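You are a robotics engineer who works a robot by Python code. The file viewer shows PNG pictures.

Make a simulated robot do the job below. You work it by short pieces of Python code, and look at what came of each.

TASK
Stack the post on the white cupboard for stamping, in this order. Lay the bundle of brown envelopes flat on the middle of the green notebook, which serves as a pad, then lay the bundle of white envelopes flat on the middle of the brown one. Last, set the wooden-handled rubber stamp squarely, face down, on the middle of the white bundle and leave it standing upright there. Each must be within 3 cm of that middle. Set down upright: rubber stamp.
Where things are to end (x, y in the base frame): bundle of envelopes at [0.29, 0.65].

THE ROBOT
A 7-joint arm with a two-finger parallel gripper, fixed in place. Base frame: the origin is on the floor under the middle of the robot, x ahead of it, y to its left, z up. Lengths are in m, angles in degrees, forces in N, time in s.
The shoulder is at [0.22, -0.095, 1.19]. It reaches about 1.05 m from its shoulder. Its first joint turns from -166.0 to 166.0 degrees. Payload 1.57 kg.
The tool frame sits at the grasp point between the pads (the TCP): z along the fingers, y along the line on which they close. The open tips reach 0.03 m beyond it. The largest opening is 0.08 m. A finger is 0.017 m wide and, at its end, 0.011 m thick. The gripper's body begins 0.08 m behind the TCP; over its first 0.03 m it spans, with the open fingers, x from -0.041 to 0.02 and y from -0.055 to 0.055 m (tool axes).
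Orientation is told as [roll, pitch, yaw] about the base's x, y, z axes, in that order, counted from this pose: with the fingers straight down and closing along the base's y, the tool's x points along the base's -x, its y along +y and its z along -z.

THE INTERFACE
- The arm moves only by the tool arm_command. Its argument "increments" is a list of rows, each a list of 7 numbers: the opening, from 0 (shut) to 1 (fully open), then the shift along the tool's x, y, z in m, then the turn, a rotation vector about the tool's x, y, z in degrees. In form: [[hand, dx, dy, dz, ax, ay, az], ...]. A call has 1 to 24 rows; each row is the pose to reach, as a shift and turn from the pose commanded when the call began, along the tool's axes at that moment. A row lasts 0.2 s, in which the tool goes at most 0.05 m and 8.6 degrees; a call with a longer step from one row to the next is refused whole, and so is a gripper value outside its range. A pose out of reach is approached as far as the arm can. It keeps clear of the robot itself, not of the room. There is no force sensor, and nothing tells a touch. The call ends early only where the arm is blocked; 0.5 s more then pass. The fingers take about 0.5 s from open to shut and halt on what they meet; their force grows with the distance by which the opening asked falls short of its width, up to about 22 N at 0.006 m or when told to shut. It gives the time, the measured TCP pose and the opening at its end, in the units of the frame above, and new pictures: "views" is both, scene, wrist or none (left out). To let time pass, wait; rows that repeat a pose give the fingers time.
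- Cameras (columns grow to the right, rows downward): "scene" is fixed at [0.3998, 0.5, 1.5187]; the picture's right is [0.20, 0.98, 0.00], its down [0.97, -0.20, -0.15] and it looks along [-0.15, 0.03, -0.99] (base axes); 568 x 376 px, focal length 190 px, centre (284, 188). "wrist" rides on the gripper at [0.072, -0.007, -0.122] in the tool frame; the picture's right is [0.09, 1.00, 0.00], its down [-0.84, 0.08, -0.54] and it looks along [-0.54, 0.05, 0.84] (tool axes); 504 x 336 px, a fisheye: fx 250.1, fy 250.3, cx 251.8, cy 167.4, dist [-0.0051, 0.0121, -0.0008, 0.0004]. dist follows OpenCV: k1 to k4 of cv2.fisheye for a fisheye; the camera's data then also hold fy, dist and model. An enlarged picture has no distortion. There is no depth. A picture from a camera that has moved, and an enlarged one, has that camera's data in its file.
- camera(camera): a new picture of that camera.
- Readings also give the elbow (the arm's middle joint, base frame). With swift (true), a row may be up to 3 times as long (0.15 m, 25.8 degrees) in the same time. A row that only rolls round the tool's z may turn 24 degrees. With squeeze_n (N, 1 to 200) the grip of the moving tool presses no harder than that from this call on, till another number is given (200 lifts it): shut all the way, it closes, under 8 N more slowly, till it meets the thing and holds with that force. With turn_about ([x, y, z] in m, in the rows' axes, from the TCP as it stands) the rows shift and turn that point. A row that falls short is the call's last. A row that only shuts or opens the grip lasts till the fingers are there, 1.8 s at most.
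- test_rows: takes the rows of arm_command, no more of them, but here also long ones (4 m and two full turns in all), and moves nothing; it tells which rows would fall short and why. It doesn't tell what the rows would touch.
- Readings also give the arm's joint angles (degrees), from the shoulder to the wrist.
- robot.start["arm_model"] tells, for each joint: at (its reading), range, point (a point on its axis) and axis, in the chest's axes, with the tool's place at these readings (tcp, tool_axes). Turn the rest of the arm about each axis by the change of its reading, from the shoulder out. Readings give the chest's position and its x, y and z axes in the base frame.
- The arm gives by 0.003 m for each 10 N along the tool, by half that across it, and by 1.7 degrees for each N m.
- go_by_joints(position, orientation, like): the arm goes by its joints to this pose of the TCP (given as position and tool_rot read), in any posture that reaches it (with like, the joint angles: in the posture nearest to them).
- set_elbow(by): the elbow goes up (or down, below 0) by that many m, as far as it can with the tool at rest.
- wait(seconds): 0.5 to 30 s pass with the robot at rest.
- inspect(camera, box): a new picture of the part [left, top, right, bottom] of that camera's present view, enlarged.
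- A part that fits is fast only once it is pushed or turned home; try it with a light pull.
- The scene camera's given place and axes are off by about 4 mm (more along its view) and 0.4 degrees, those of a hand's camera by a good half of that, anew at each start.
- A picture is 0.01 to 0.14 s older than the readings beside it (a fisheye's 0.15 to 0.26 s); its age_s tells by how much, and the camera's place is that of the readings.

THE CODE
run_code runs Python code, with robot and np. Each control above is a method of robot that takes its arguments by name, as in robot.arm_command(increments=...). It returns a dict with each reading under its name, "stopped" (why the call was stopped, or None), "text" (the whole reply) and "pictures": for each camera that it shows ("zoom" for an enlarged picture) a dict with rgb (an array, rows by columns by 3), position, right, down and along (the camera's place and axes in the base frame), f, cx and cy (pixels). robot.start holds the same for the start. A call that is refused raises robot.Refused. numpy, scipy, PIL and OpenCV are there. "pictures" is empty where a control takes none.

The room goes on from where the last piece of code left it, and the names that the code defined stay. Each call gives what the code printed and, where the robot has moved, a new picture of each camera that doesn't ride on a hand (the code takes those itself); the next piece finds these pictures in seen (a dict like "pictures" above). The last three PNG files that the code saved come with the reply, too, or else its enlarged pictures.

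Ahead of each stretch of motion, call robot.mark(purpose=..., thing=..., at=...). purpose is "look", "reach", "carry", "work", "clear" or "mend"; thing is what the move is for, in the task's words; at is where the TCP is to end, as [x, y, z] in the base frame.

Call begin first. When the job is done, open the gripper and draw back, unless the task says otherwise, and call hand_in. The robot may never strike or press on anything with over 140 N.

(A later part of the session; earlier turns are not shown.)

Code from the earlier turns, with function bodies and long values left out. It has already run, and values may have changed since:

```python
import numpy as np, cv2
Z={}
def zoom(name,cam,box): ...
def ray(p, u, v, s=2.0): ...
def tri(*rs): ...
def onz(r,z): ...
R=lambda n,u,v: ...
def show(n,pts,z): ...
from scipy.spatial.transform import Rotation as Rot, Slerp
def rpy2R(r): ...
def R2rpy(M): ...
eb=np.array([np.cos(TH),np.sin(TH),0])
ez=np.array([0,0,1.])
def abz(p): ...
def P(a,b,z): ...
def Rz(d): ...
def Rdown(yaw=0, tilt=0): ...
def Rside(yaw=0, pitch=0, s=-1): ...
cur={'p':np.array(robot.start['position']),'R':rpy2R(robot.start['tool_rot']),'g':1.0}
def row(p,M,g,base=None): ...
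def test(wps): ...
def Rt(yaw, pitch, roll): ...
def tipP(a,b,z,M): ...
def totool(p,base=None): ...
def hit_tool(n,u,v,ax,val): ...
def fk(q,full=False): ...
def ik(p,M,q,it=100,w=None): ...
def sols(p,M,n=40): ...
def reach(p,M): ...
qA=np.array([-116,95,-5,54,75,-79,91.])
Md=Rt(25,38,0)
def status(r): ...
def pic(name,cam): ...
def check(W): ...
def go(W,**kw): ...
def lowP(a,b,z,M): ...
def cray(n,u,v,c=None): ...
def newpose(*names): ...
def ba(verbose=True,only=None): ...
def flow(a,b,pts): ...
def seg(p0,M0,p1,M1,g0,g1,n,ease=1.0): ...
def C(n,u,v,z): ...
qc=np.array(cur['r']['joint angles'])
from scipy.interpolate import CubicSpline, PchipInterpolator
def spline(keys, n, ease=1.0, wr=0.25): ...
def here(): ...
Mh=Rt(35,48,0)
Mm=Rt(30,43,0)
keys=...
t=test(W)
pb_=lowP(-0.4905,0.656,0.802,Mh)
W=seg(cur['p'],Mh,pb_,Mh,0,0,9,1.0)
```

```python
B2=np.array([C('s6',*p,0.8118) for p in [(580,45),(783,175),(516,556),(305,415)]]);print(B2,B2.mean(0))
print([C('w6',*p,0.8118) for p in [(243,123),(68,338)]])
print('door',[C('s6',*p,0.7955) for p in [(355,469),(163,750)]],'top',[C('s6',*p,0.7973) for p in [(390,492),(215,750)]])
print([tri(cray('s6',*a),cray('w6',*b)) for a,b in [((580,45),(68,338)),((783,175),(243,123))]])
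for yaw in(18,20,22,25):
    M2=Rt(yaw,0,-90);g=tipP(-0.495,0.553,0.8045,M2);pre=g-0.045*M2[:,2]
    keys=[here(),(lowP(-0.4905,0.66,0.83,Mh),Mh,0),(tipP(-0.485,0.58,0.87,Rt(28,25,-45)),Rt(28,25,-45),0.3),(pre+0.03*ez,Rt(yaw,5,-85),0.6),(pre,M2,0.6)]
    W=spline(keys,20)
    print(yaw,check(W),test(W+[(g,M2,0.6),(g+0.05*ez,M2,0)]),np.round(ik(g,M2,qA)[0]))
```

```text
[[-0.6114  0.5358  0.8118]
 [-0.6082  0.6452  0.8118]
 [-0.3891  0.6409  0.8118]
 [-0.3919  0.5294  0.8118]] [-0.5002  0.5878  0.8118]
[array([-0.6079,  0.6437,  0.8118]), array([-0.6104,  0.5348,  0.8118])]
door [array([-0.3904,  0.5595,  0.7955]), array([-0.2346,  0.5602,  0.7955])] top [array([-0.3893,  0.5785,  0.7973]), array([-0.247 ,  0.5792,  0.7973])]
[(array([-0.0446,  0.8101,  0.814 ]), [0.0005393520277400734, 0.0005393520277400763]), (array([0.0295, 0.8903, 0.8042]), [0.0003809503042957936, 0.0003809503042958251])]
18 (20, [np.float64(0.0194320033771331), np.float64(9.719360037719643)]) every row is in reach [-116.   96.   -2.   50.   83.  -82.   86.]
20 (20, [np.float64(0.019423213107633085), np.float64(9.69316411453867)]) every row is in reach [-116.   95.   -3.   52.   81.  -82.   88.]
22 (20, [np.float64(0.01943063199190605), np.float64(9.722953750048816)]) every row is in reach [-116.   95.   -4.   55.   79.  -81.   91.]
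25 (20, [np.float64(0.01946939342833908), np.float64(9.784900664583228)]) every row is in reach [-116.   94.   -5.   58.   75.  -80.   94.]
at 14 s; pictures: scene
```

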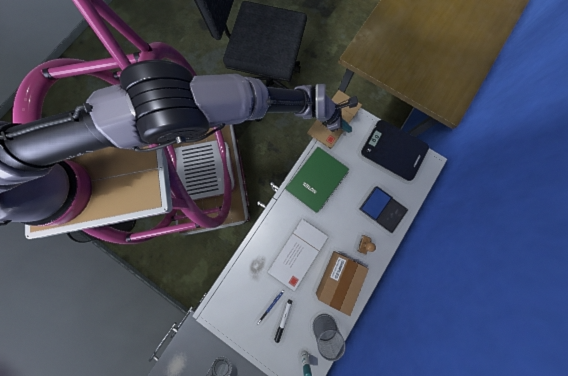

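```python
def hand_pts(g):
    h=0.04*g;L=[]
    for sx in(-1,1):
        for sy in(-1,1):
            for z,t in((0.03,0.011),(0.0,0.015),(-0.04,0.016),(-0.08,0.016)): L+=[(sx*0.0085,sy*(h+t),z),(sx*0.0085,sy*h,z)]
    for x in(-0.041,0.02):
        for y in(-0.055,0,0.055):
            for z in(-0.08,-0.11,-0.14): L.append((x,y,z))
    for x in(0.055,0.095):
        for y in(-0.03,0.015):
            for z in(-0.105,-0.15): L.append((x,y,z))
    for an in range(0,360,45):
        for z in(-0.16,-0.225,-0.27): L.append((0.06*np.cos(np.radians(an)),0.06*np.sin(np.radians(an)),z))
    return np.array(L)
def boxd(Q,lo,hi):
    d=np.maximum(np.array(lo)-Q,Q-np.array(hi));return (np.linalg.norm(np.maximum(d,0),axis=1)+np.minimum(d.max(1),0)).min()
BOX={'cup':([-0.605,0.559,0],[0.39,1.04,0.7973]),'brown':([-0.611,0.53,0.7973],[-0.389,0.645,0.812]),'note':([-0.367,0.582,0.797],[-0.148,0.742,0.81]),'scale':([-0.61,0.73,0.797],[-0.42,0.95,0.82]),'handles':([-0.17,0.515,0.5],[-0.04,0.56,0.76])}
def clear(W,names=None):
    for n in (names or BOX):
        print(n,np.round([boxd(abz(w[0]+hand_pts(w[2])@w[1].T),*BOX[n])*1000 for w in W]).astype(int))
yawB=14
M2=Rt(yawB,0,-90);gB=tipP(-0.504,0.5535,0.805,M2);pre=gB-0.042*M2[:,2]
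Mi=Rt(26,26,-42)
keys=[here(),(lowP(-0.4905,0.659,0.826,Mh),Mh,0),(tipP(-0.488,0.58,0.862,Mi),Mi,0.1),(pre+0.03*ez,Rt(yawB+1,4,-84),0.45),(pre,M2,0.5)]
W=spline(keys,22,0.85)
t=test(W+[(gB,M2,0.5),(gB+0.05*ez,M2,0)]);print(check(W),t);clear(W,['cup','brown'])
```

```text
(22, [np.float64(0.017333379921724366), np.float64(8.06434791153036)]) every row is in reach
cup [14 28 32 35 39 43 45 48 49 50 49 47 45 46 48 49 49 48 46 45 44 44]
brown [ 6 15 18 21 25 28 31 33 35 35 35 32 27 21 17 16 18 17 16 16 17 20]
at 14 s; pictures: scene
```

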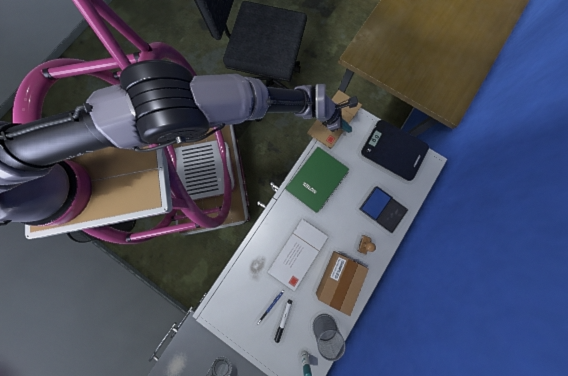

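```python
W=spline(keys,23,1.0);print(check(W))
if check(W)[1][1]>8.5: W=spline(keys,23,0.9)
robot.mark(purpose='reach',thing='bundle of brown envelopes',at=[float(x) for x in gB])
r=go(W)
newpose('w7','w7a','s7')
pic('w7','wrist');zoom('w7a','wrist',[170,50,330,210]);zoom('s7','scene',[270,75,390,170])
```

```text
(23, [np.float64(0.017318342850538956), np.float64(8.020486072079704)])
t 18.7 stopped None gap 0.0403 q [-125.8, 97.0, -13.9, 49.9, 101.4, -80.1, 84.8]
 tip abz [-0.4942  0.5125  0.8061] err abz [-0.0003 -0.0002  0.001 ] rot err [-0.1     0.1     0.0001] fk-cmd [0.0014 0.0001 0.0009]
w7a {'position': array([-0.1208,  0.619 ,  0.7985]), 'right': array([-0.0799,  0.046 ,  0.9958]), 'down': array([ 0.4317, -0.8988,  0.0762]), 'along': array([0.8985, 0.436 , 0.0519]), 'f': 700.9, 'cx': 257.7, 'cy': 374.5, 'age_s': 0.239} (504, 504, 3)
s7 {'position': array([0.3998, 0.5   , 1.5187]), 'right': array([0.2027, 0.9792, 0.    ]), 'down': array([ 0.9684, -0.2005, -0.1482]), 'along': array([-0.1452,  0.0301, -0.989 ]), 'f': 753.4, 'cx': 101.9, 'cy': 447.2, 'age_s': 0.074} (376, 568, 3)
at 19 s; pictures: scene, w7.png, w7a.png, s7.png
```

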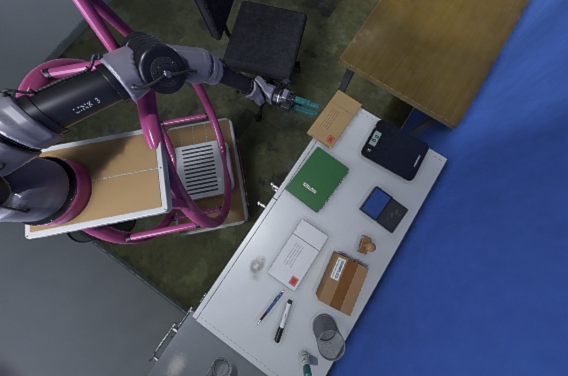

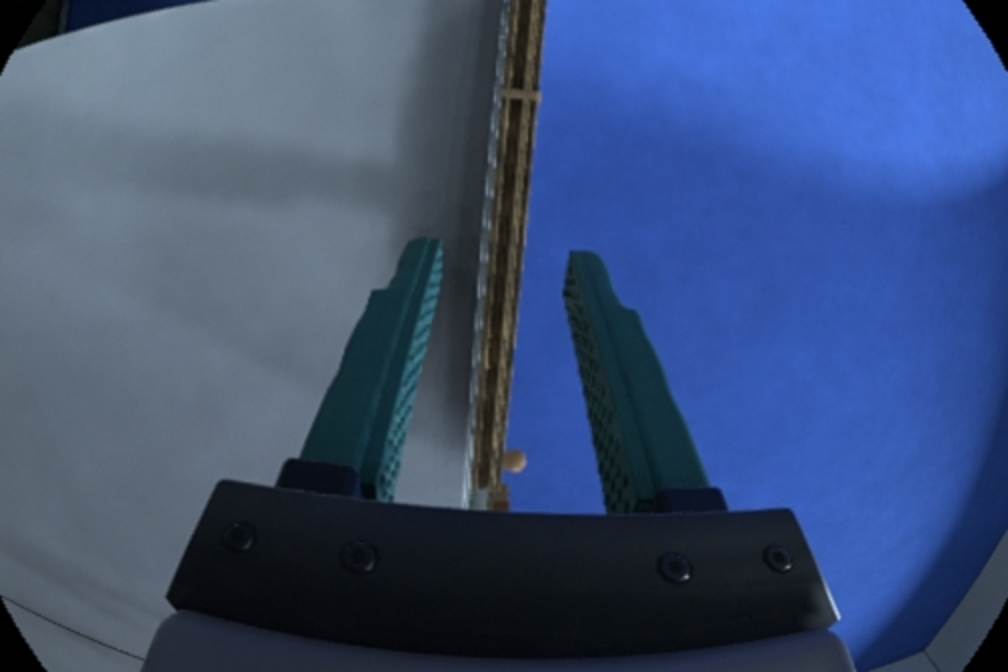

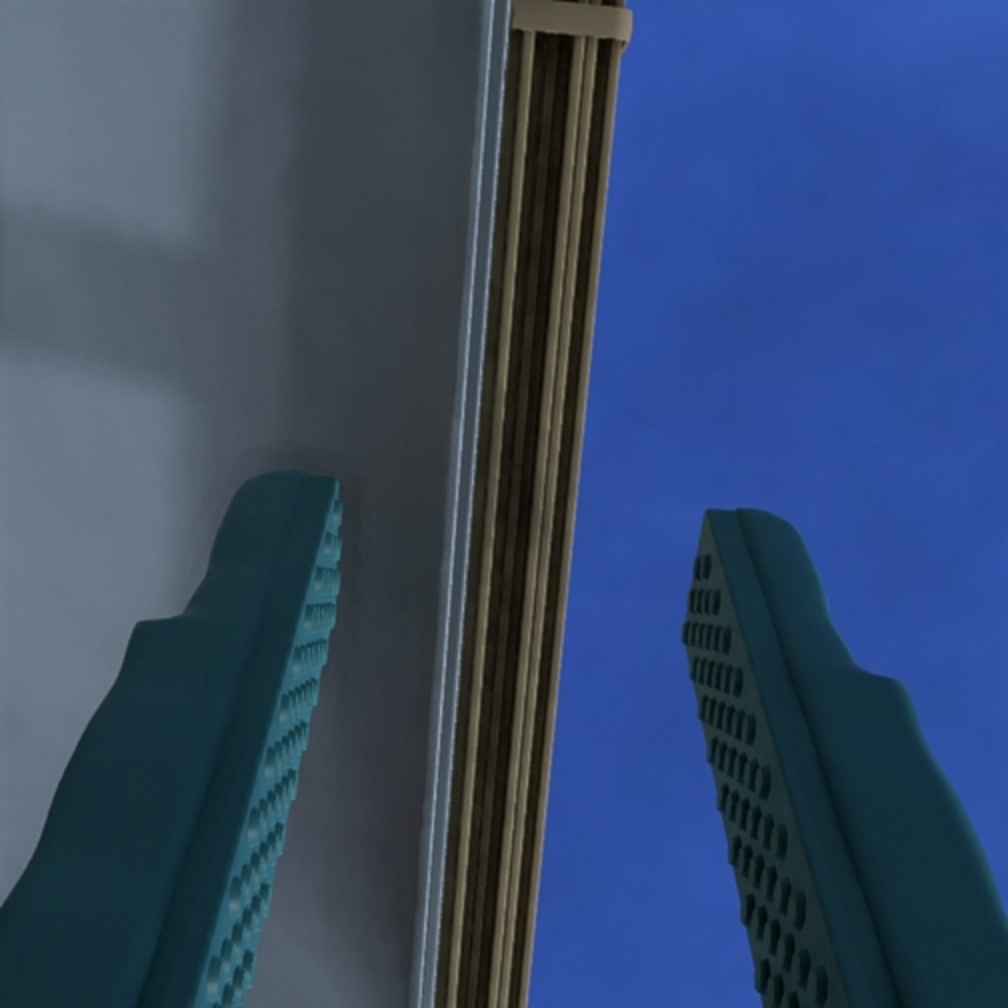

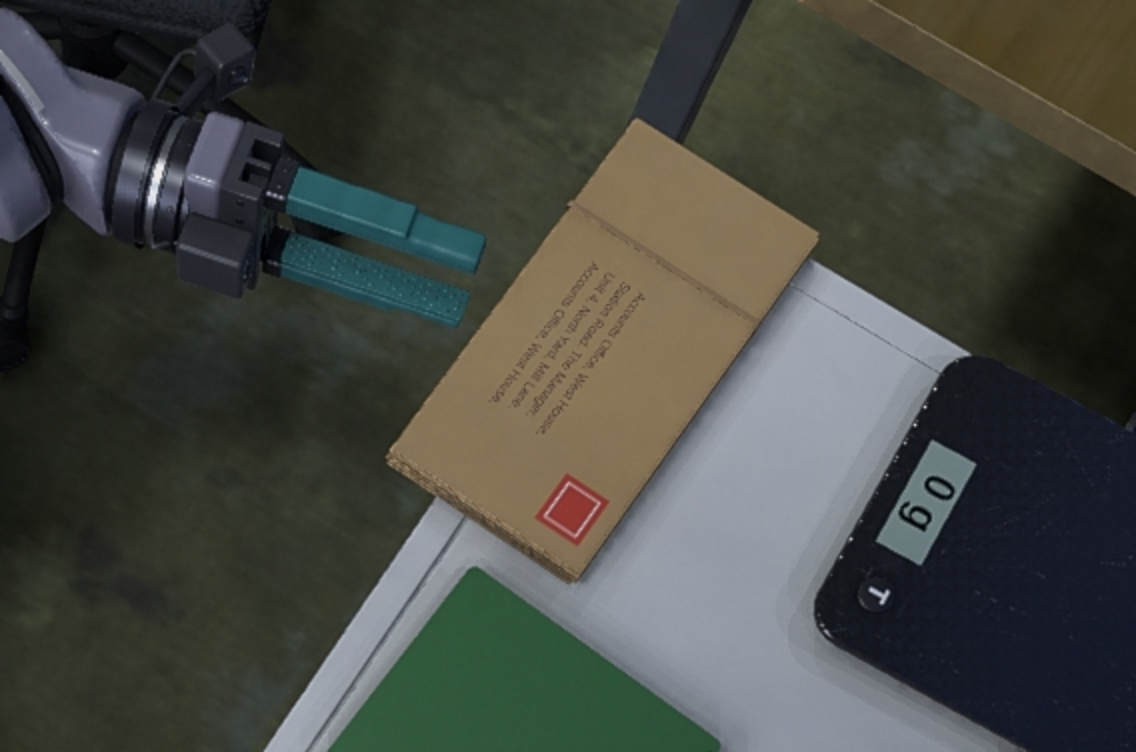

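```python
def onb(n,u,v,b):
    o,d=cray(n,u,v);return abz(o+d*(b-o@eb)/(d@eb))
print('bottom',[onb('w7a',*p,0.533) for p in [(513,60),(478,480),(437,1000)]])
print('top',[onb('w7a',*p,0.533) for p in [(621,60),(580,480),(528,1000)]])
print('door top',[onb('w7a',*p,0.559) for p in [(478,60),(447,480),(412,1000)]],[onb('w7a',*p,0.559) for p in [(497,60),(463,480),(425,1000)]])
print('fingertips',[totool(P(*onb('w7a',*p,0.5145))) for p in [(339,478),(706,510)]])
print('lower tip',C('s7',470,291,0.785),C('s7',458,326,0.785),'expected',[abz(cur['p']+cur['R']@np.array([sx*0.0085,-0.02,0.03])) for sx in(1,-1)])
print('edge',[C('s7',*p,0.8118) for p in [(637,119),(818,235),(578,574),(390,450)]])
```

```text
bottom [array([-0.5481,  0.533 ,  0.8003]), array([-0.4996,  0.533 ,  0.8001]), array([-0.425 ,  0.533 ,  0.8001])]
top [array([-0.5493,  0.533 ,  0.8128]), array([-0.5007,  0.533 ,  0.813 ]), array([-0.426 ,  0.533 ,  0.8132])]
door top [array([-0.5511,  0.559 ,  0.7959]), array([-0.4956,  0.559 ,  0.7958]), array([-0.4102,  0.559 ,  0.7963])] [array([-0.5513,  0.559 ,  0.7984]), array([-0.4958,  0.559 ,  0.7981]), array([-0.4104,  0.559 ,  0.7984])]
fingertips [array([ 0.0066, -0.0208,  0.0335]), array([0.0066, 0.0214, 0.0334])]
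lower tip [-0.5     0.5111  0.785 ] [-0.4802  0.5164  0.785 ] expected [array([-0.5021,  0.5107,  0.785 ]), array([-0.4856,  0.5148,  0.785 ])]
edge [array([-0.6112,  0.5353,  0.8118]), array([-0.608 ,  0.6443,  0.8118]), array([-0.3895,  0.6391,  0.8118]), array([-0.3915,  0.5285,  0.8118])]
at 19 s; pictures: none, as the robot has not moved
```

```python
gB=tipP(-0.504,0.553,0.8067,M2)
W=seg(cur['p'],M2,gB,M2,0.5,0.36,6,1.0)+[(gB,M2,0.0)]
print(check(W),test(W))
robot.mark(purpose='reach',thing='bundle of brown envelopes',at=[float(x) for x in gB])
r=go(W)
newpose('w8','w8a','s8')
zoom('w8a','wrist',[170,50,330,210]);zoom('s8','scene',[270,75,390,170])
```

```text
(7, [np.float64(0.010002734552978235), np.float64(2.267502240041652e-14)]) every row is in reach
t 20.6 stopped None gap 0.0135 q [-121.8, 99.8, -13.6, 41.4, 99.4, -76.8, 78.7]
 tip abz [-0.5046  0.554   0.8076] err abz [-0.0006  0.001   0.0009] rot err [ 0.   0.  -0.1] fk-cmd [-0.0002 -0.0014  0.0019]
w8a {'position': array([-0.0998,  0.6566,  0.8014]), 'right': array([-0.0801,  0.049 ,  0.9956]), 'down': array([ 0.4309, -0.8989,  0.0789]), 'along': array([0.8988, 0.4354, 0.0509]), 'f': 700.9, 'cx': 257.7, 'cy': 374.5, 'age_s': 0.22} (504, 504, 3)
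s8 {'position': array([0.3998, 0.5   , 1.5187]), 'right': array([0.2027, 0.9792, 0.    ]), 'down': array([ 0.9684, -0.2005, -0.1482]), 'along': array([-0.1452,  0.0301, -0.989 ]), 'f': 753.4, 'cx': 101.9, 'cy': 447.2, 'age_s': 0.089} (376, 568, 3)
at 21 s; pictures: scene, w8a.png, s8.png
```

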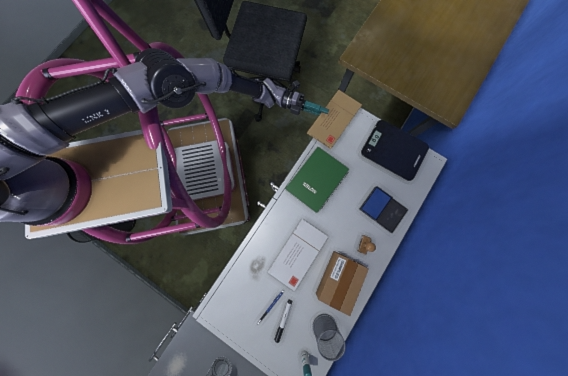

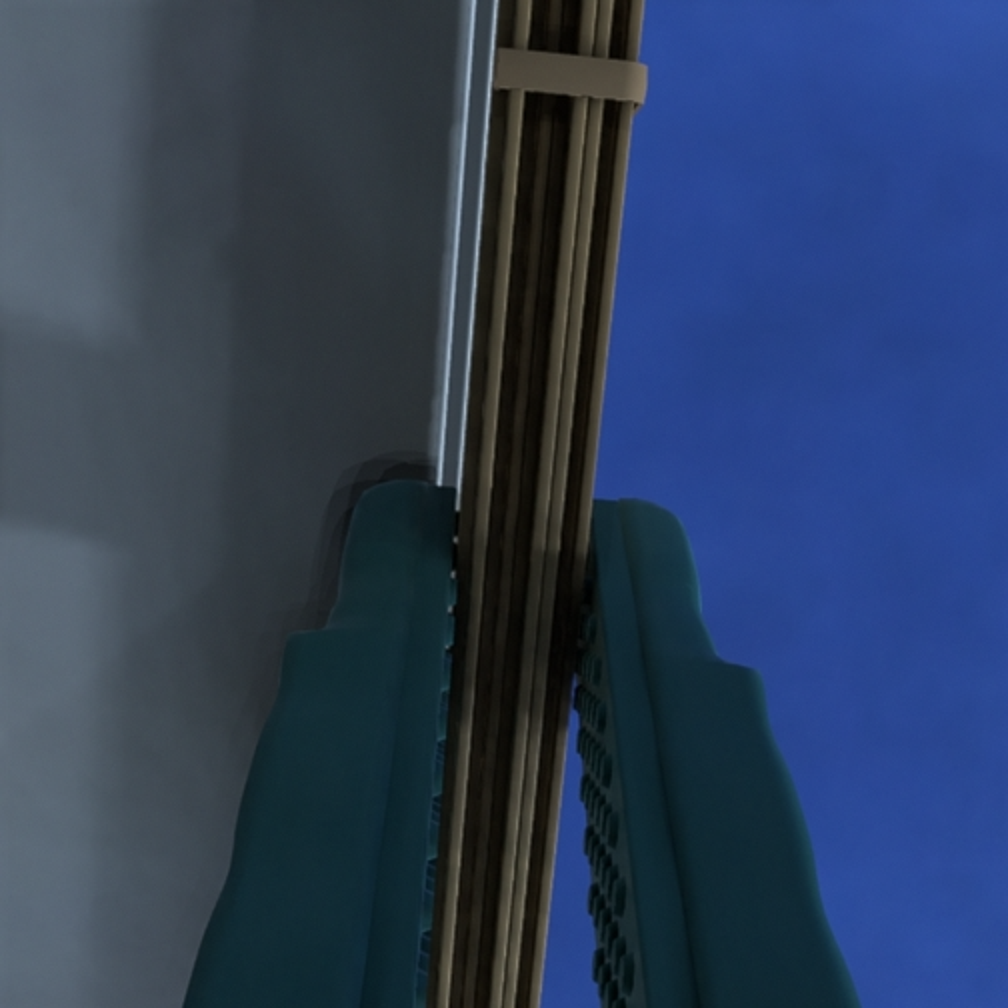

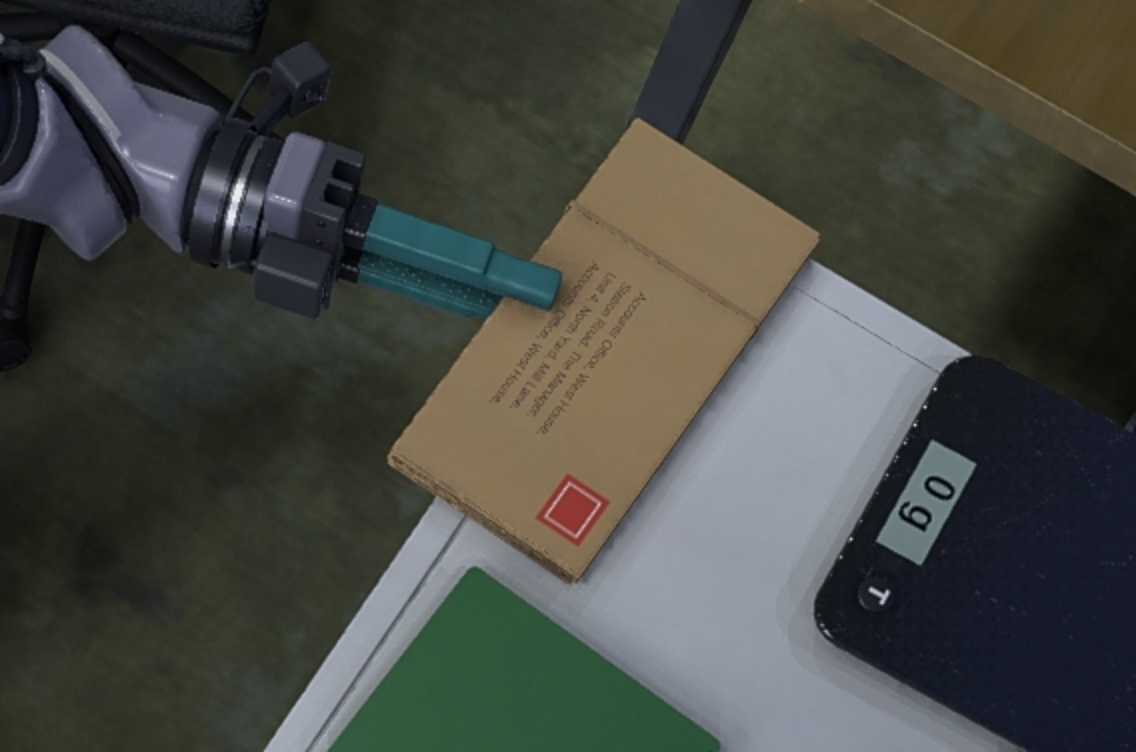

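```python
M3=Rt(12.5,0,-90)
hv=tipP(-0.265,0.574,0.830,M3)
keys=[here(),(gB+0.025*ez,M2,0),(tipP(-0.45,0.557,0.855,M2),M2,0),(tipP(-0.31,0.571,0.853,M3),M3,0),(hv,M3,0)]
W=spline(keys,15,1.0)
for w in W: print(abz(w[0]+0.03*w[1][:,2]))
t=test(W+[(hv-0.015*ez,M3,0)]);print(check(W),t)
if 'every row' in t:
    robot.mark(purpose='carry',thing='bundle of brown envelopes',at=[float(x) for x in hv-0.012*ez])
    r=go(W)
    newpose('w9','w9a','s9')
    pic('w9','wrist');zoom('w9a','wrist',[170,50,330,210]);zoom('s9','scene',[250,125,370,220])
```

```text
[-0.504   0.553   0.8109]
[-0.504   0.553   0.8222]
[-0.5035  0.553   0.8342]
[-0.4896  0.554   0.8453]
[-0.4619  0.5561  0.8538]
[-0.436   0.5582  0.855 ]
[-0.4096  0.5609  0.8549]
[-0.3823  0.5638  0.8546]
[-0.3555  0.5667  0.8542]
[-0.3306  0.5692  0.8536]
[-0.3088  0.5711  0.8529]
[-0.2907  0.5724  0.8469]
[-0.2769  0.5733  0.8382]
[-0.2681  0.5738  0.8321]
[-0.265  0.574  0.83 ]
(15, [np.float64(0.02904274115112662), np.float64(0.4089101495893157)]) every row is in reach
t 24.0 stopped None gap 0.0135 q [-126.4, 85.6, -23.4, 96.5, 88.7, -82.1, 124.5]
 tip abz [-0.2651  0.5736  0.8313] err abz [-0.0002 -0.0004  0.0014] rot err [ 0.1001 -0.1001 -0.0999] fk-cmd [ 0.0009 -0.0015  0.0016]
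w9a {'position': array([0.0806, 0.5023, 0.8245]), 'right': array([-0.0777,  0.0506,  0.9957]), 'down': array([ 0.4037, -0.9116,  0.0778]), 'along': array([0.9116, 0.408 , 0.0504]), 'f': 700.9, 'cx': 257.7, 'cy': 374.5, 'age_s': 0.217} (504, 504, 3)
s9 {'position': array([0.3998, 0.5   , 1.5187]), 'right': array([0.2027, 0.9792, 0.    ]), 'down': array([ 0.9684, -0.2005, -0.1482]), 'along': array([-0.1452,  0.0301, -0.989 ]), 'f': 753.4, 'cx': 181.1, 'cy': 249.3, 'age_s': 0.086} (376, 568, 3)
at 24 s; pictures: scene, w9.png, w9a.png, s9.png
```

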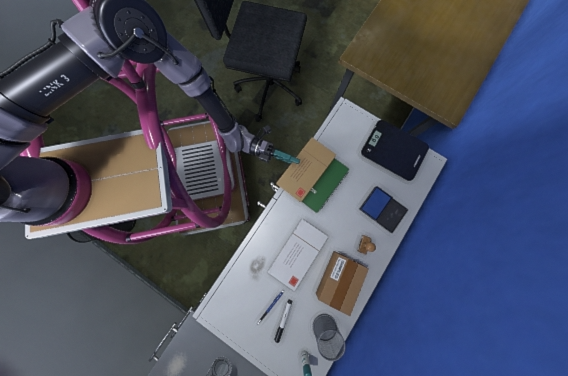

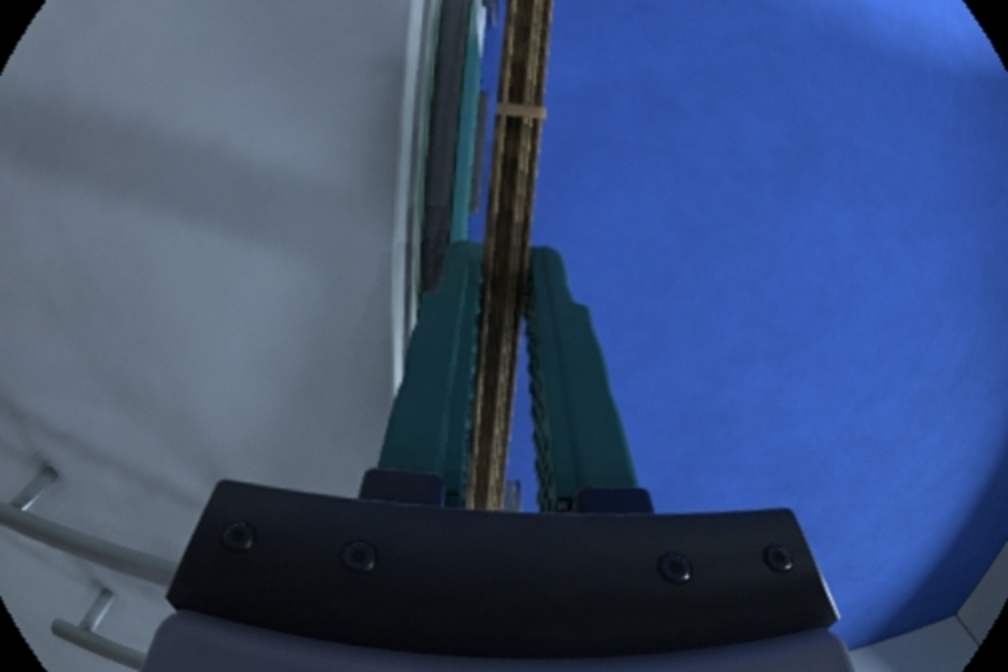

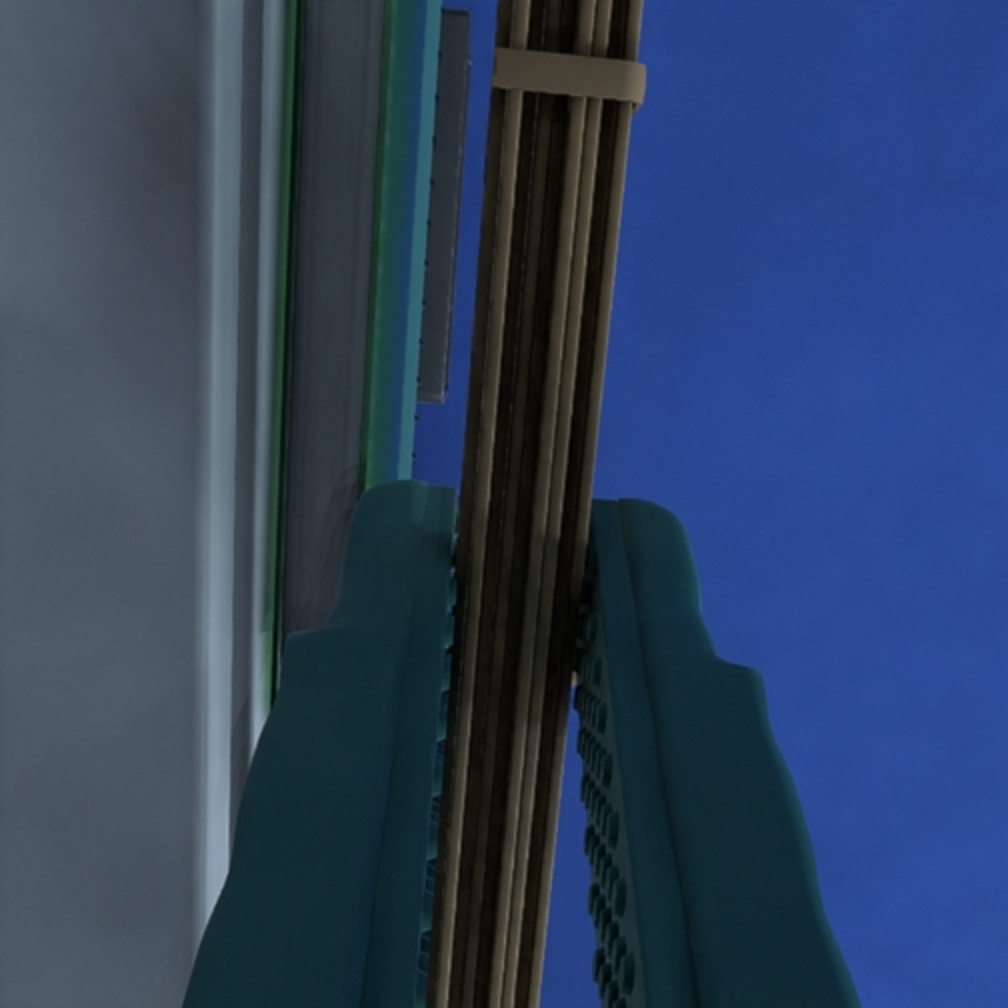

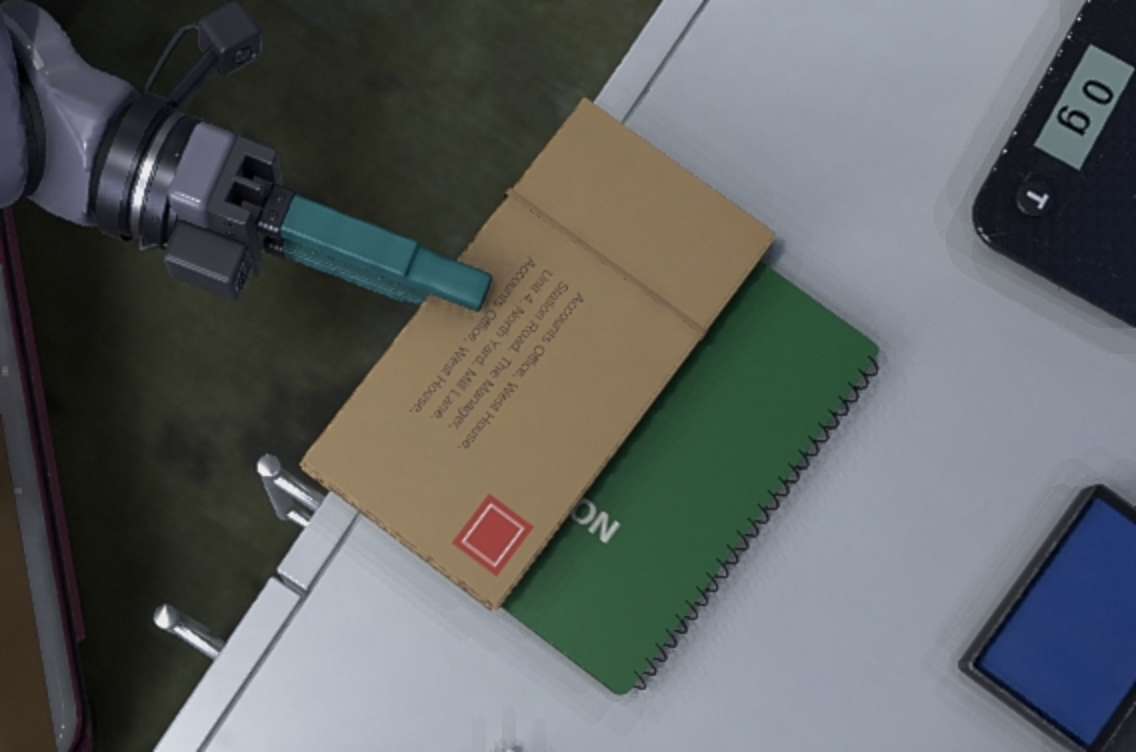

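```python
zoom('w9b','wrist',[185,95,255,165])
print('door top front',[onb('w9a',*p,0.5615) for p in [(212,200),(209,500),(207,800)]],'door back',[onb('w9a',*p,0.577) for p in [(240,200),(236,500)]])
print('top front',[onb('w9a',*p,0.580) for p in [(261,200),(254,500)]])
print('note bottom',[onb('w9a',*p,b) for p,b in [((278,200),0.589),((268,500),0.587)]])
print('note top',[onb('w9a',*p,b) for p,b in [((381,200),0.589),((367,460),0.587)]])
print('bundle bottom',[onb('w9a',*p,0.554) for p in [(487,200),(460,500)]],'top',[onb('w9a',*p,0.554) for p in [(622,200),(592,480)]])
def hit_c(n,u,v,ax,val):
    o,d=cray(n,u,v);o=totool(o);d=cur['R'].T@d
    return o+d*(val-o[ax])/d[ax]
print('finger',[hit_c('w9a',*p,0,0.0083) for p in [(455,488),(427,486),(400,480),(375,485),(358,502),(345,550),(340,590),(327,629),(288,635)]])
B3=np.array([C('s9',*p,0.8365) for p in [(587,98),(775,235),(498,604),(302,463)]]);print(B3,B3.mean(0))
```

```text
w9b {'position': array([0.0806, 0.5023, 0.8245]), 'right': array([-0.0777,  0.0506,  0.9957]), 'down': array([ 0.4037, -0.9116,  0.0778]), 'along': array([0.9116, 0.408 , 0.0504]), 'f': 1706.3, 'cx': 480.9, 'cy': 520.5, 'age_s': 0.217} (504, 504, 3)
door top front [array([-0.3004,  0.5615,  0.797 ]), array([-0.2713,  0.5615,  0.7972]), array([-0.2375,  0.5615,  0.7974])] door back [array([-0.3007,  0.577 ,  0.7972]), array([-0.2685,  0.577 ,  0.7974])]
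top front [array([-0.3009,  0.58  ,  0.799 ]), array([-0.2681,  0.58  ,  0.799 ])]
note bottom [array([-0.3011,  0.589 ,  0.7996]), array([-0.2669,  0.587 ,  0.7997])]
note top [array([-0.3022,  0.589 ,  0.8114]), array([-0.2727,  0.587 ,  0.8115])]
bundle bottom [array([-0.3027,  0.554 ,  0.8235]), array([-0.2749,  0.554 ,  0.8231])] top [array([-0.3038,  0.554 ,  0.8359]), array([-0.278,  0.554,  0.836])]
finger [array([ 0.0083, -0.0076,  0.0294]), array([ 0.0083, -0.0107,  0.0293]), array([ 0.0083, -0.0137,  0.0303]), array([ 0.0083, -0.0164,  0.0283]), array([ 0.0083, -0.0178,  0.0233]), array([ 0.0083, -0.0179,  0.0111]), array([ 0.0083, -0.0175,  0.0022]), array([ 0.0083, -0.0178, -0.0057]), array([ 0.0083, -0.0211, -0.0073])]
[[-0.3723  0.5593  0.8365]
 [-0.365   0.6686  0.8365]
 [-0.1485  0.6566  0.8365]
 [-0.152   0.5469  0.8365]] [-0.2595  0.6078  0.8365]
at 24 s; pictures: w9b.png
```

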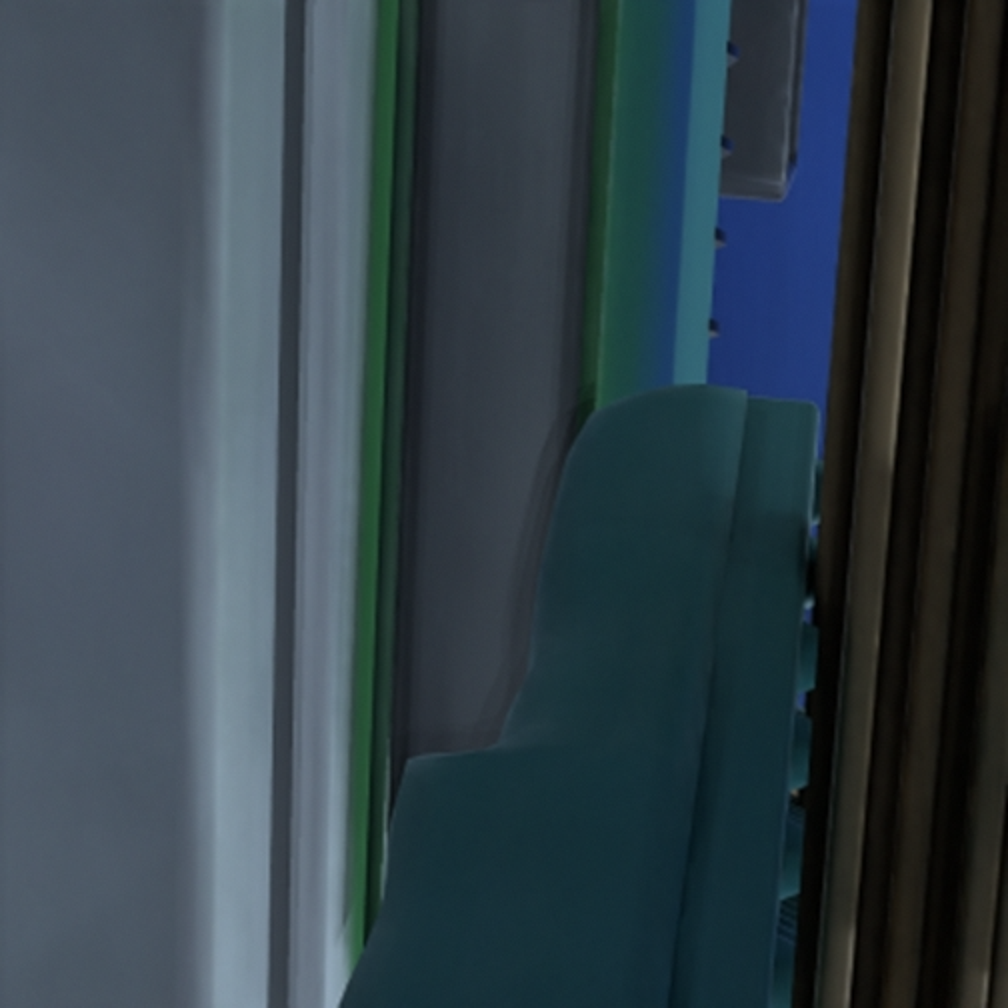

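```python
pl=tipP(-0.265,0.574,0.8188,M3)
W=seg(cur['p'],M3,pl,M3,0,0,4,1.0)+[(pl,M3,0.0175/0.08)]
robot.mark(purpose='carry',thing='bundle of brown envelopes',at=[float(x) for x in pl])
r=go(W)
newpose('w10a','w10b','s10')
zoom('w10a','wrist',[170,50,330,210]);zoom('w10b','wrist',[195,95,285,185]);zoom('s10','scene',[250,125,370,220])
```

```text
t 25.5 stopped None gap 0.0171 q [-126.2, 87.1, -23.2, 95.0, 89.4, -82.3, 124.3]
 tip abz [-0.2639  0.574   0.8172] err abz [ 0.001   0.     -0.0017] rot err [-0.1998 -0.1998 -0.1003] fk-cmd [ 0.0014 -0.0011  0.0012]
w10a {'position': array([0.0799, 0.5031, 0.8139]), 'right': array([-0.0792,  0.0512,  0.9956]), 'down': array([ 0.4046, -0.911 ,  0.0791]), 'along': array([0.911 , 0.4091, 0.0514]), 'f': 700.9, 'cx': 257.7, 'cy': 374.5, 'age_s': 0.215} (504, 504, 3)
w10b {'position': array([0.0799, 0.5031, 0.8139]), 'right': array([-0.0792,  0.0512,  0.9956]), 'down': array([ 0.4046, -0.911 ,  0.0791]), 'along': array([0.911 , 0.4091, 0.0514]), 'f': 1341.1, 'cx': 319.2, 'cy': 407.0, 'age_s': 0.215} (504, 504, 3)
s10 {'position': array([0.3998, 0.5   , 1.5187]), 'right': array([0.2027, 0.9792, 0.    ]), 'down': array([ 0.9684, -0.2005, -0.1482]), 'along': array([-0.1452,  0.0301, -0.989 ]), 'f': 753.4, 'cx': 181.1, 'cy': 249.3, 'age_s': 0.117} (376, 568, 3)
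at 26 s; pictures: scene, w10a.png, w10b.png, s10.png
```

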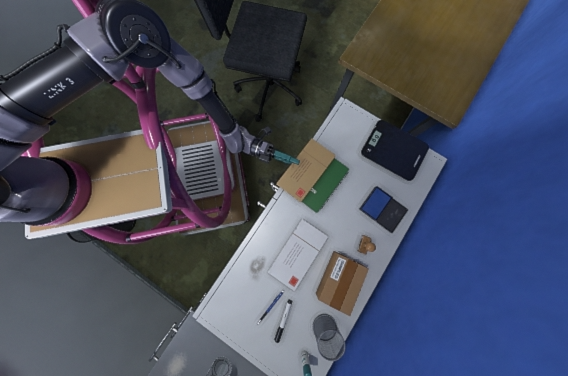

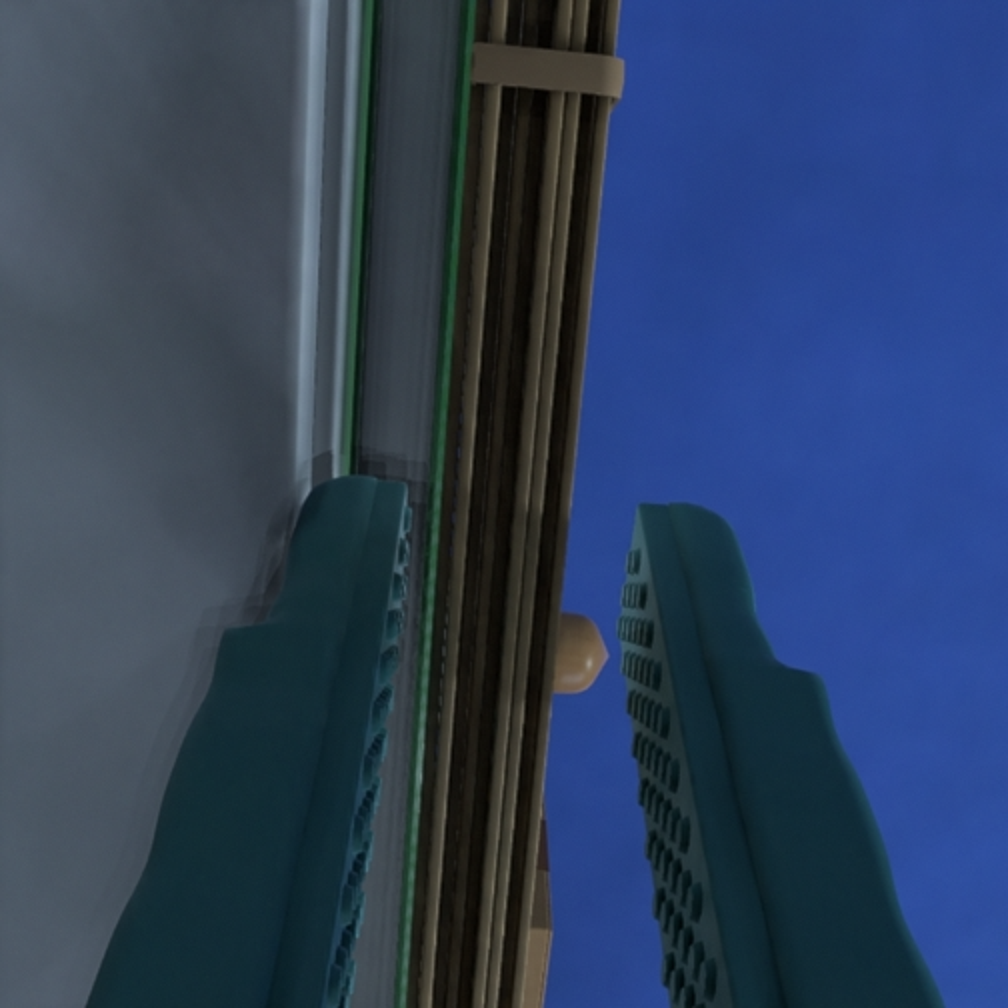

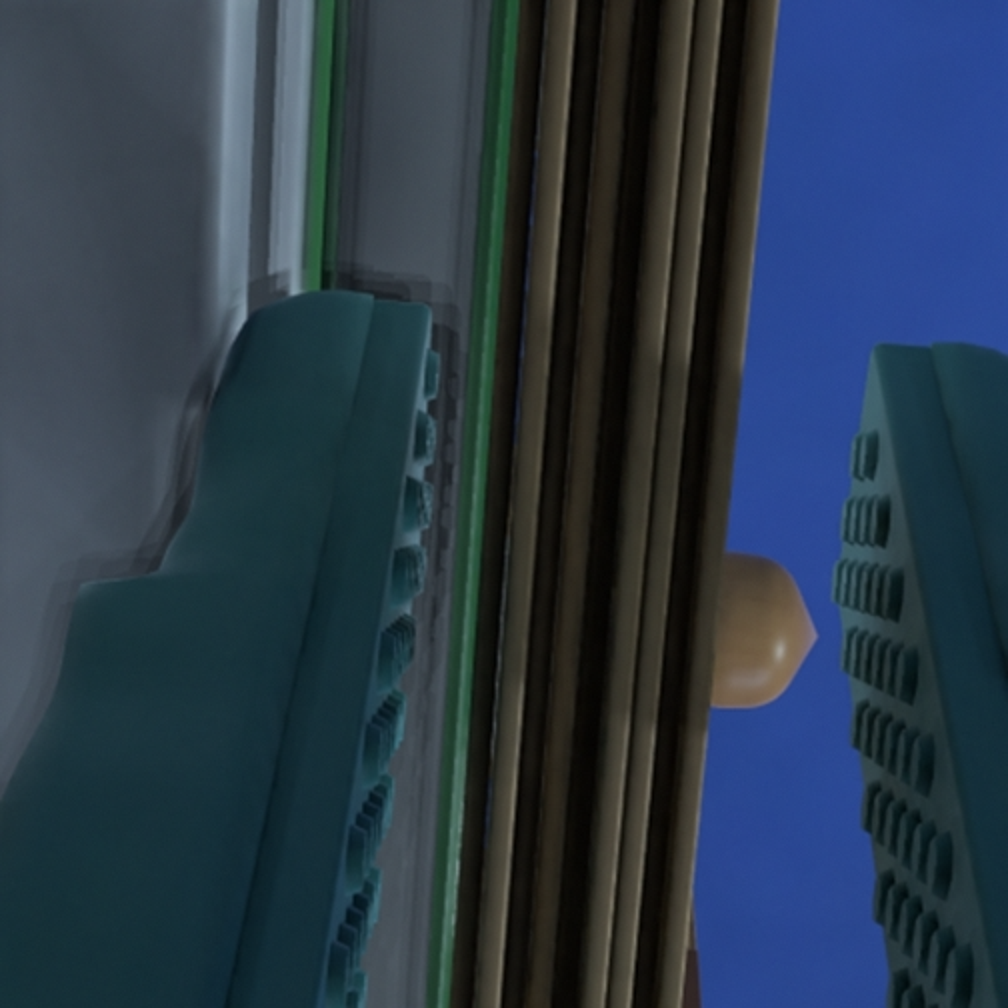

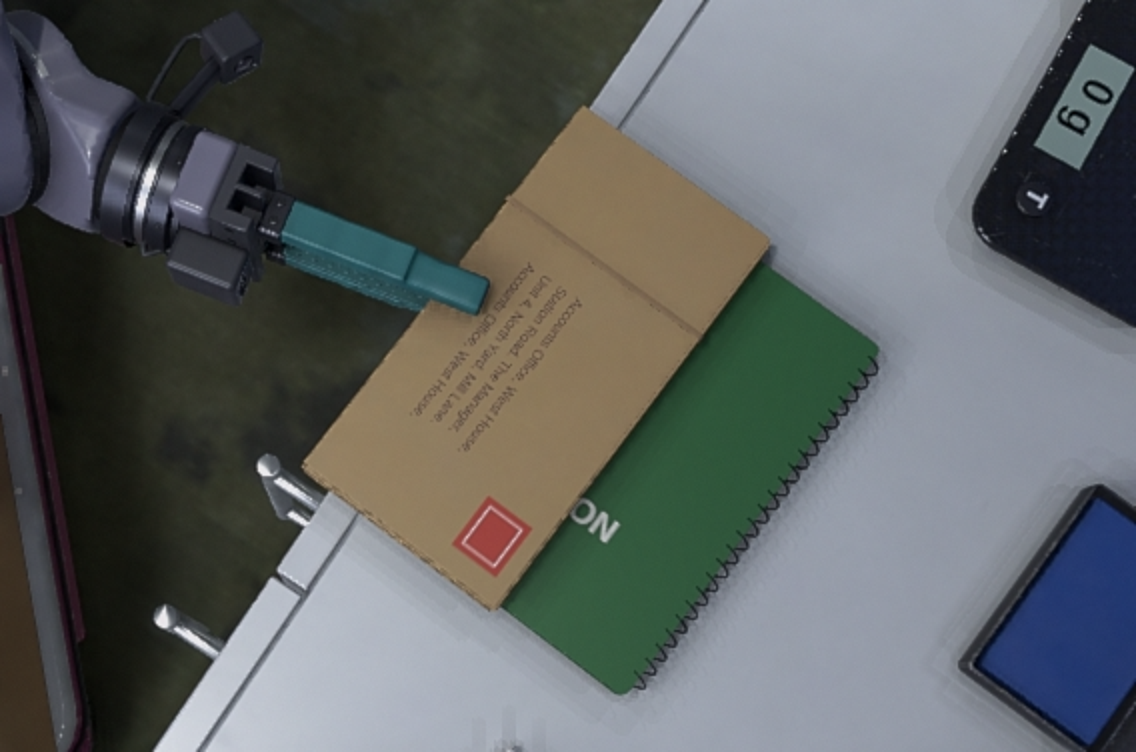

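```python
r=robot.wait(seconds=0.5);status(r)
zoom('w10a','wrist',[170,50,330,210]);zoom('w10b','wrist',[195,95,285,185])
```

```text
t 26.0 stopped None gap 0.0171 q [-126.2, 87.0, -23.1, 95.0, 89.3, -82.2, 124.3]
 tip abz [-0.2641  0.574   0.8173] err abz [ 0.0008  0.     -0.0016] rot err [-0.0999 -0.0999 -0.1001] fk-cmd [ 0.0005 -0.0017  0.0011]
w10a {'position': array([0.0799, 0.5031, 0.8141]), 'right': array([-0.0785,  0.0522,  0.9956]), 'down': array([ 0.4048, -0.9108,  0.0797]), 'along': array([0.911 , 0.4094, 0.0504]), 'f': 700.9, 'cx': 257.7, 'cy': 374.5, 'age_s': 0.225} (504, 504, 3)
w10b {'position': array([0.0799, 0.5031, 0.8141]), 'right': array([-0.0785,  0.0522,  0.9956]), 'down': array([ 0.4048, -0.9108,  0.0797]), 'along': array([0.911 , 0.4094, 0.0504]), 'f': 1341.1, 'cx': 319.2, 'cy': 407.0, 'age_s': 0.225} (504, 504, 3)
at 26 s; pictures: scene, w10a.png, w10b.png
```

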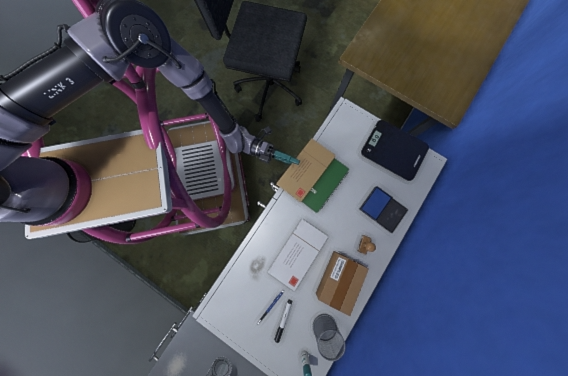

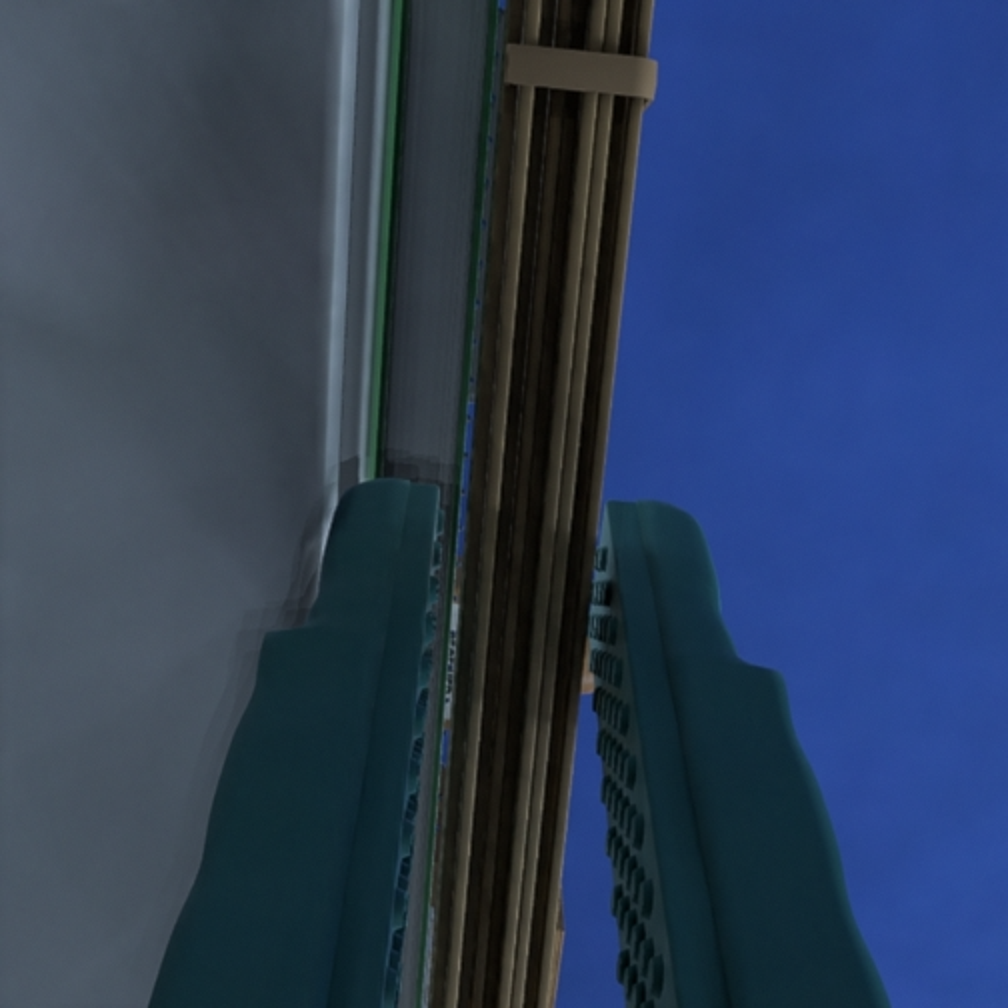

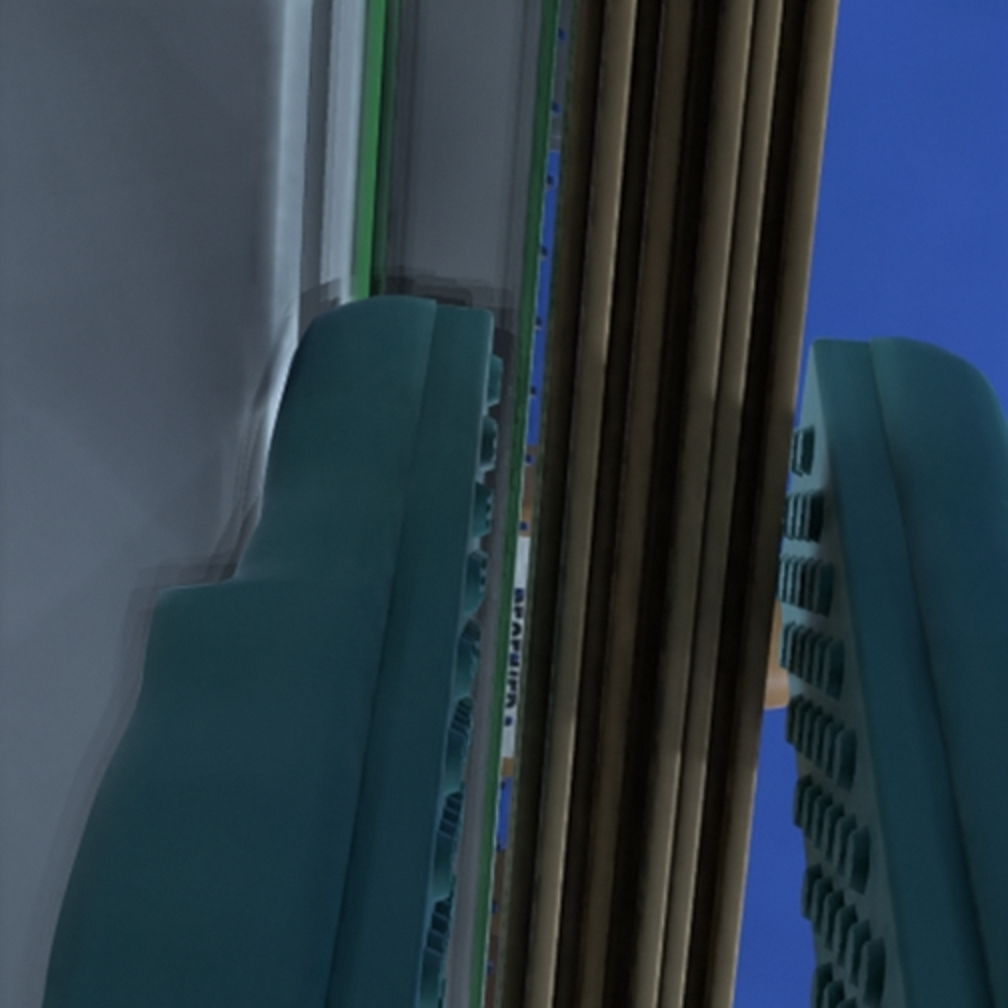

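```python
print('door top front',[onb('w10a',*p,0.5615) for p in [(340,200),(332,460)]])
print('note top',[onb('w10a',*p,b) for p,b in [((486,200),0.589),((465,460),0.587)]])
print('bundle bottom',[onb('w10a',*p,0.554) for p in [(494,200),(470,480)]],'top',[onb('w10a',*p,0.554) for p in [(632,200),(605,480)]])
print('finger',[abz(cur['p']+cur['R']@hit_c('w10a',*p,0,0.0083)) for p in [(443,510),(437,488),(338,502),(322,560),(309,628),(610,503),(600,545)]])
B3=np.array([C('s10',*p,0.826) for p in [(585,106),(770,242),(496,606),(303,465)]]);print(B3,B3.mean(0))
```

```text
door top front [array([-0.3016,  0.5615,  0.7982]), array([-0.2765,  0.5615,  0.7985])]
note top [array([-0.3033,  0.589 ,  0.8122]), array([-0.2738,  0.587 ,  0.8121])]
bundle bottom [array([-0.3028,  0.554 ,  0.813 ]), array([-0.277 ,  0.554 ,  0.8128])] top [array([-0.3039,  0.554 ,  0.8257]), array([-0.2781,  0.554 ,  0.826 ])]
finger [array([-0.2716,  0.5654,  0.8102]), array([-0.2729,  0.5712,  0.8092]), array([-0.2715,  0.5652,  0.799 ]), array([-0.2684,  0.5511,  0.7989]), array([-0.2654,  0.5373,  0.7994]), array([-0.2729,  0.5711,  0.8286]), array([-0.2704,  0.5599,  0.8268])]
[[-0.373   0.5596  0.826 ]
 [-0.3653  0.669   0.826 ]
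 [-0.1484  0.6566  0.826 ]
 [-0.1527  0.5464  0.826 ]] [-0.2598  0.6079  0.826 ]
at 26 s; pictures: none, as the robot has not moved
```

```python
g1=0.0175/0.08
out=tipP(-0.2595,0.541,0.8198,M3)
M4=Rt(-3,0,-90)
W1=spline([here(),(pl+0.0008*ez-0.002*M3[:,2],M3,g1),(out,M3,g1)],5,1.0)
W1=[(w[0],w[1],g1) for w in W1]
robot.mark(purpose='clear',thing='bundle of brown envelopes',at=[float(x) for x in out])
r=go(W1)
newpose('s11');zoom('s11','scene',[250,125,370,220])
B3=np.array([C('s11',*p,0.826) for p in [(585,106),(770,242),(496,606),(303,465)]])
print('moved px',flow(Z['s10']['rgb'],Z['s11']['rgb'],[(770,242),(496,606),(303,465),(492,535),(878,350),(620,692)]))
```

```text
t 27.5 stopped None gap 0.0171 q [-127.8, 85.8, -20.5, 98.4, 91.9, -86.0, 126.2]
 tip abz [-0.2588  0.5409  0.8208] err abz [ 0.0006 -0.0001  0.0009] rot err [-0.0999 -0.0999 -0.1001] fk-cmd [ 0.0013 -0.0006  0.0011]
s11 {'position': array([0.3998, 0.5   , 1.5187]), 'right': array([0.2027, 0.9792, 0.    ]), 'down': array([ 0.9684, -0.2005, -0.1482]), 'along': array([-0.1452,  0.0301, -0.989 ]), 'f': 753.4, 'cx': 181.1, 'cy': 249.3, 'age_s': 0.065} (376, 568, 3)
moved px [[ 0.0052 -0.0169]
 [ 0.0132  0.0057]
 [ 0.0146 -0.064 ]
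 [ 0.0004 -0.005 ]
 [ 0.0184  0.0513]
 [ 0.0035 -0.0132]]
at 27 s; pictures: scene, s11.png
```

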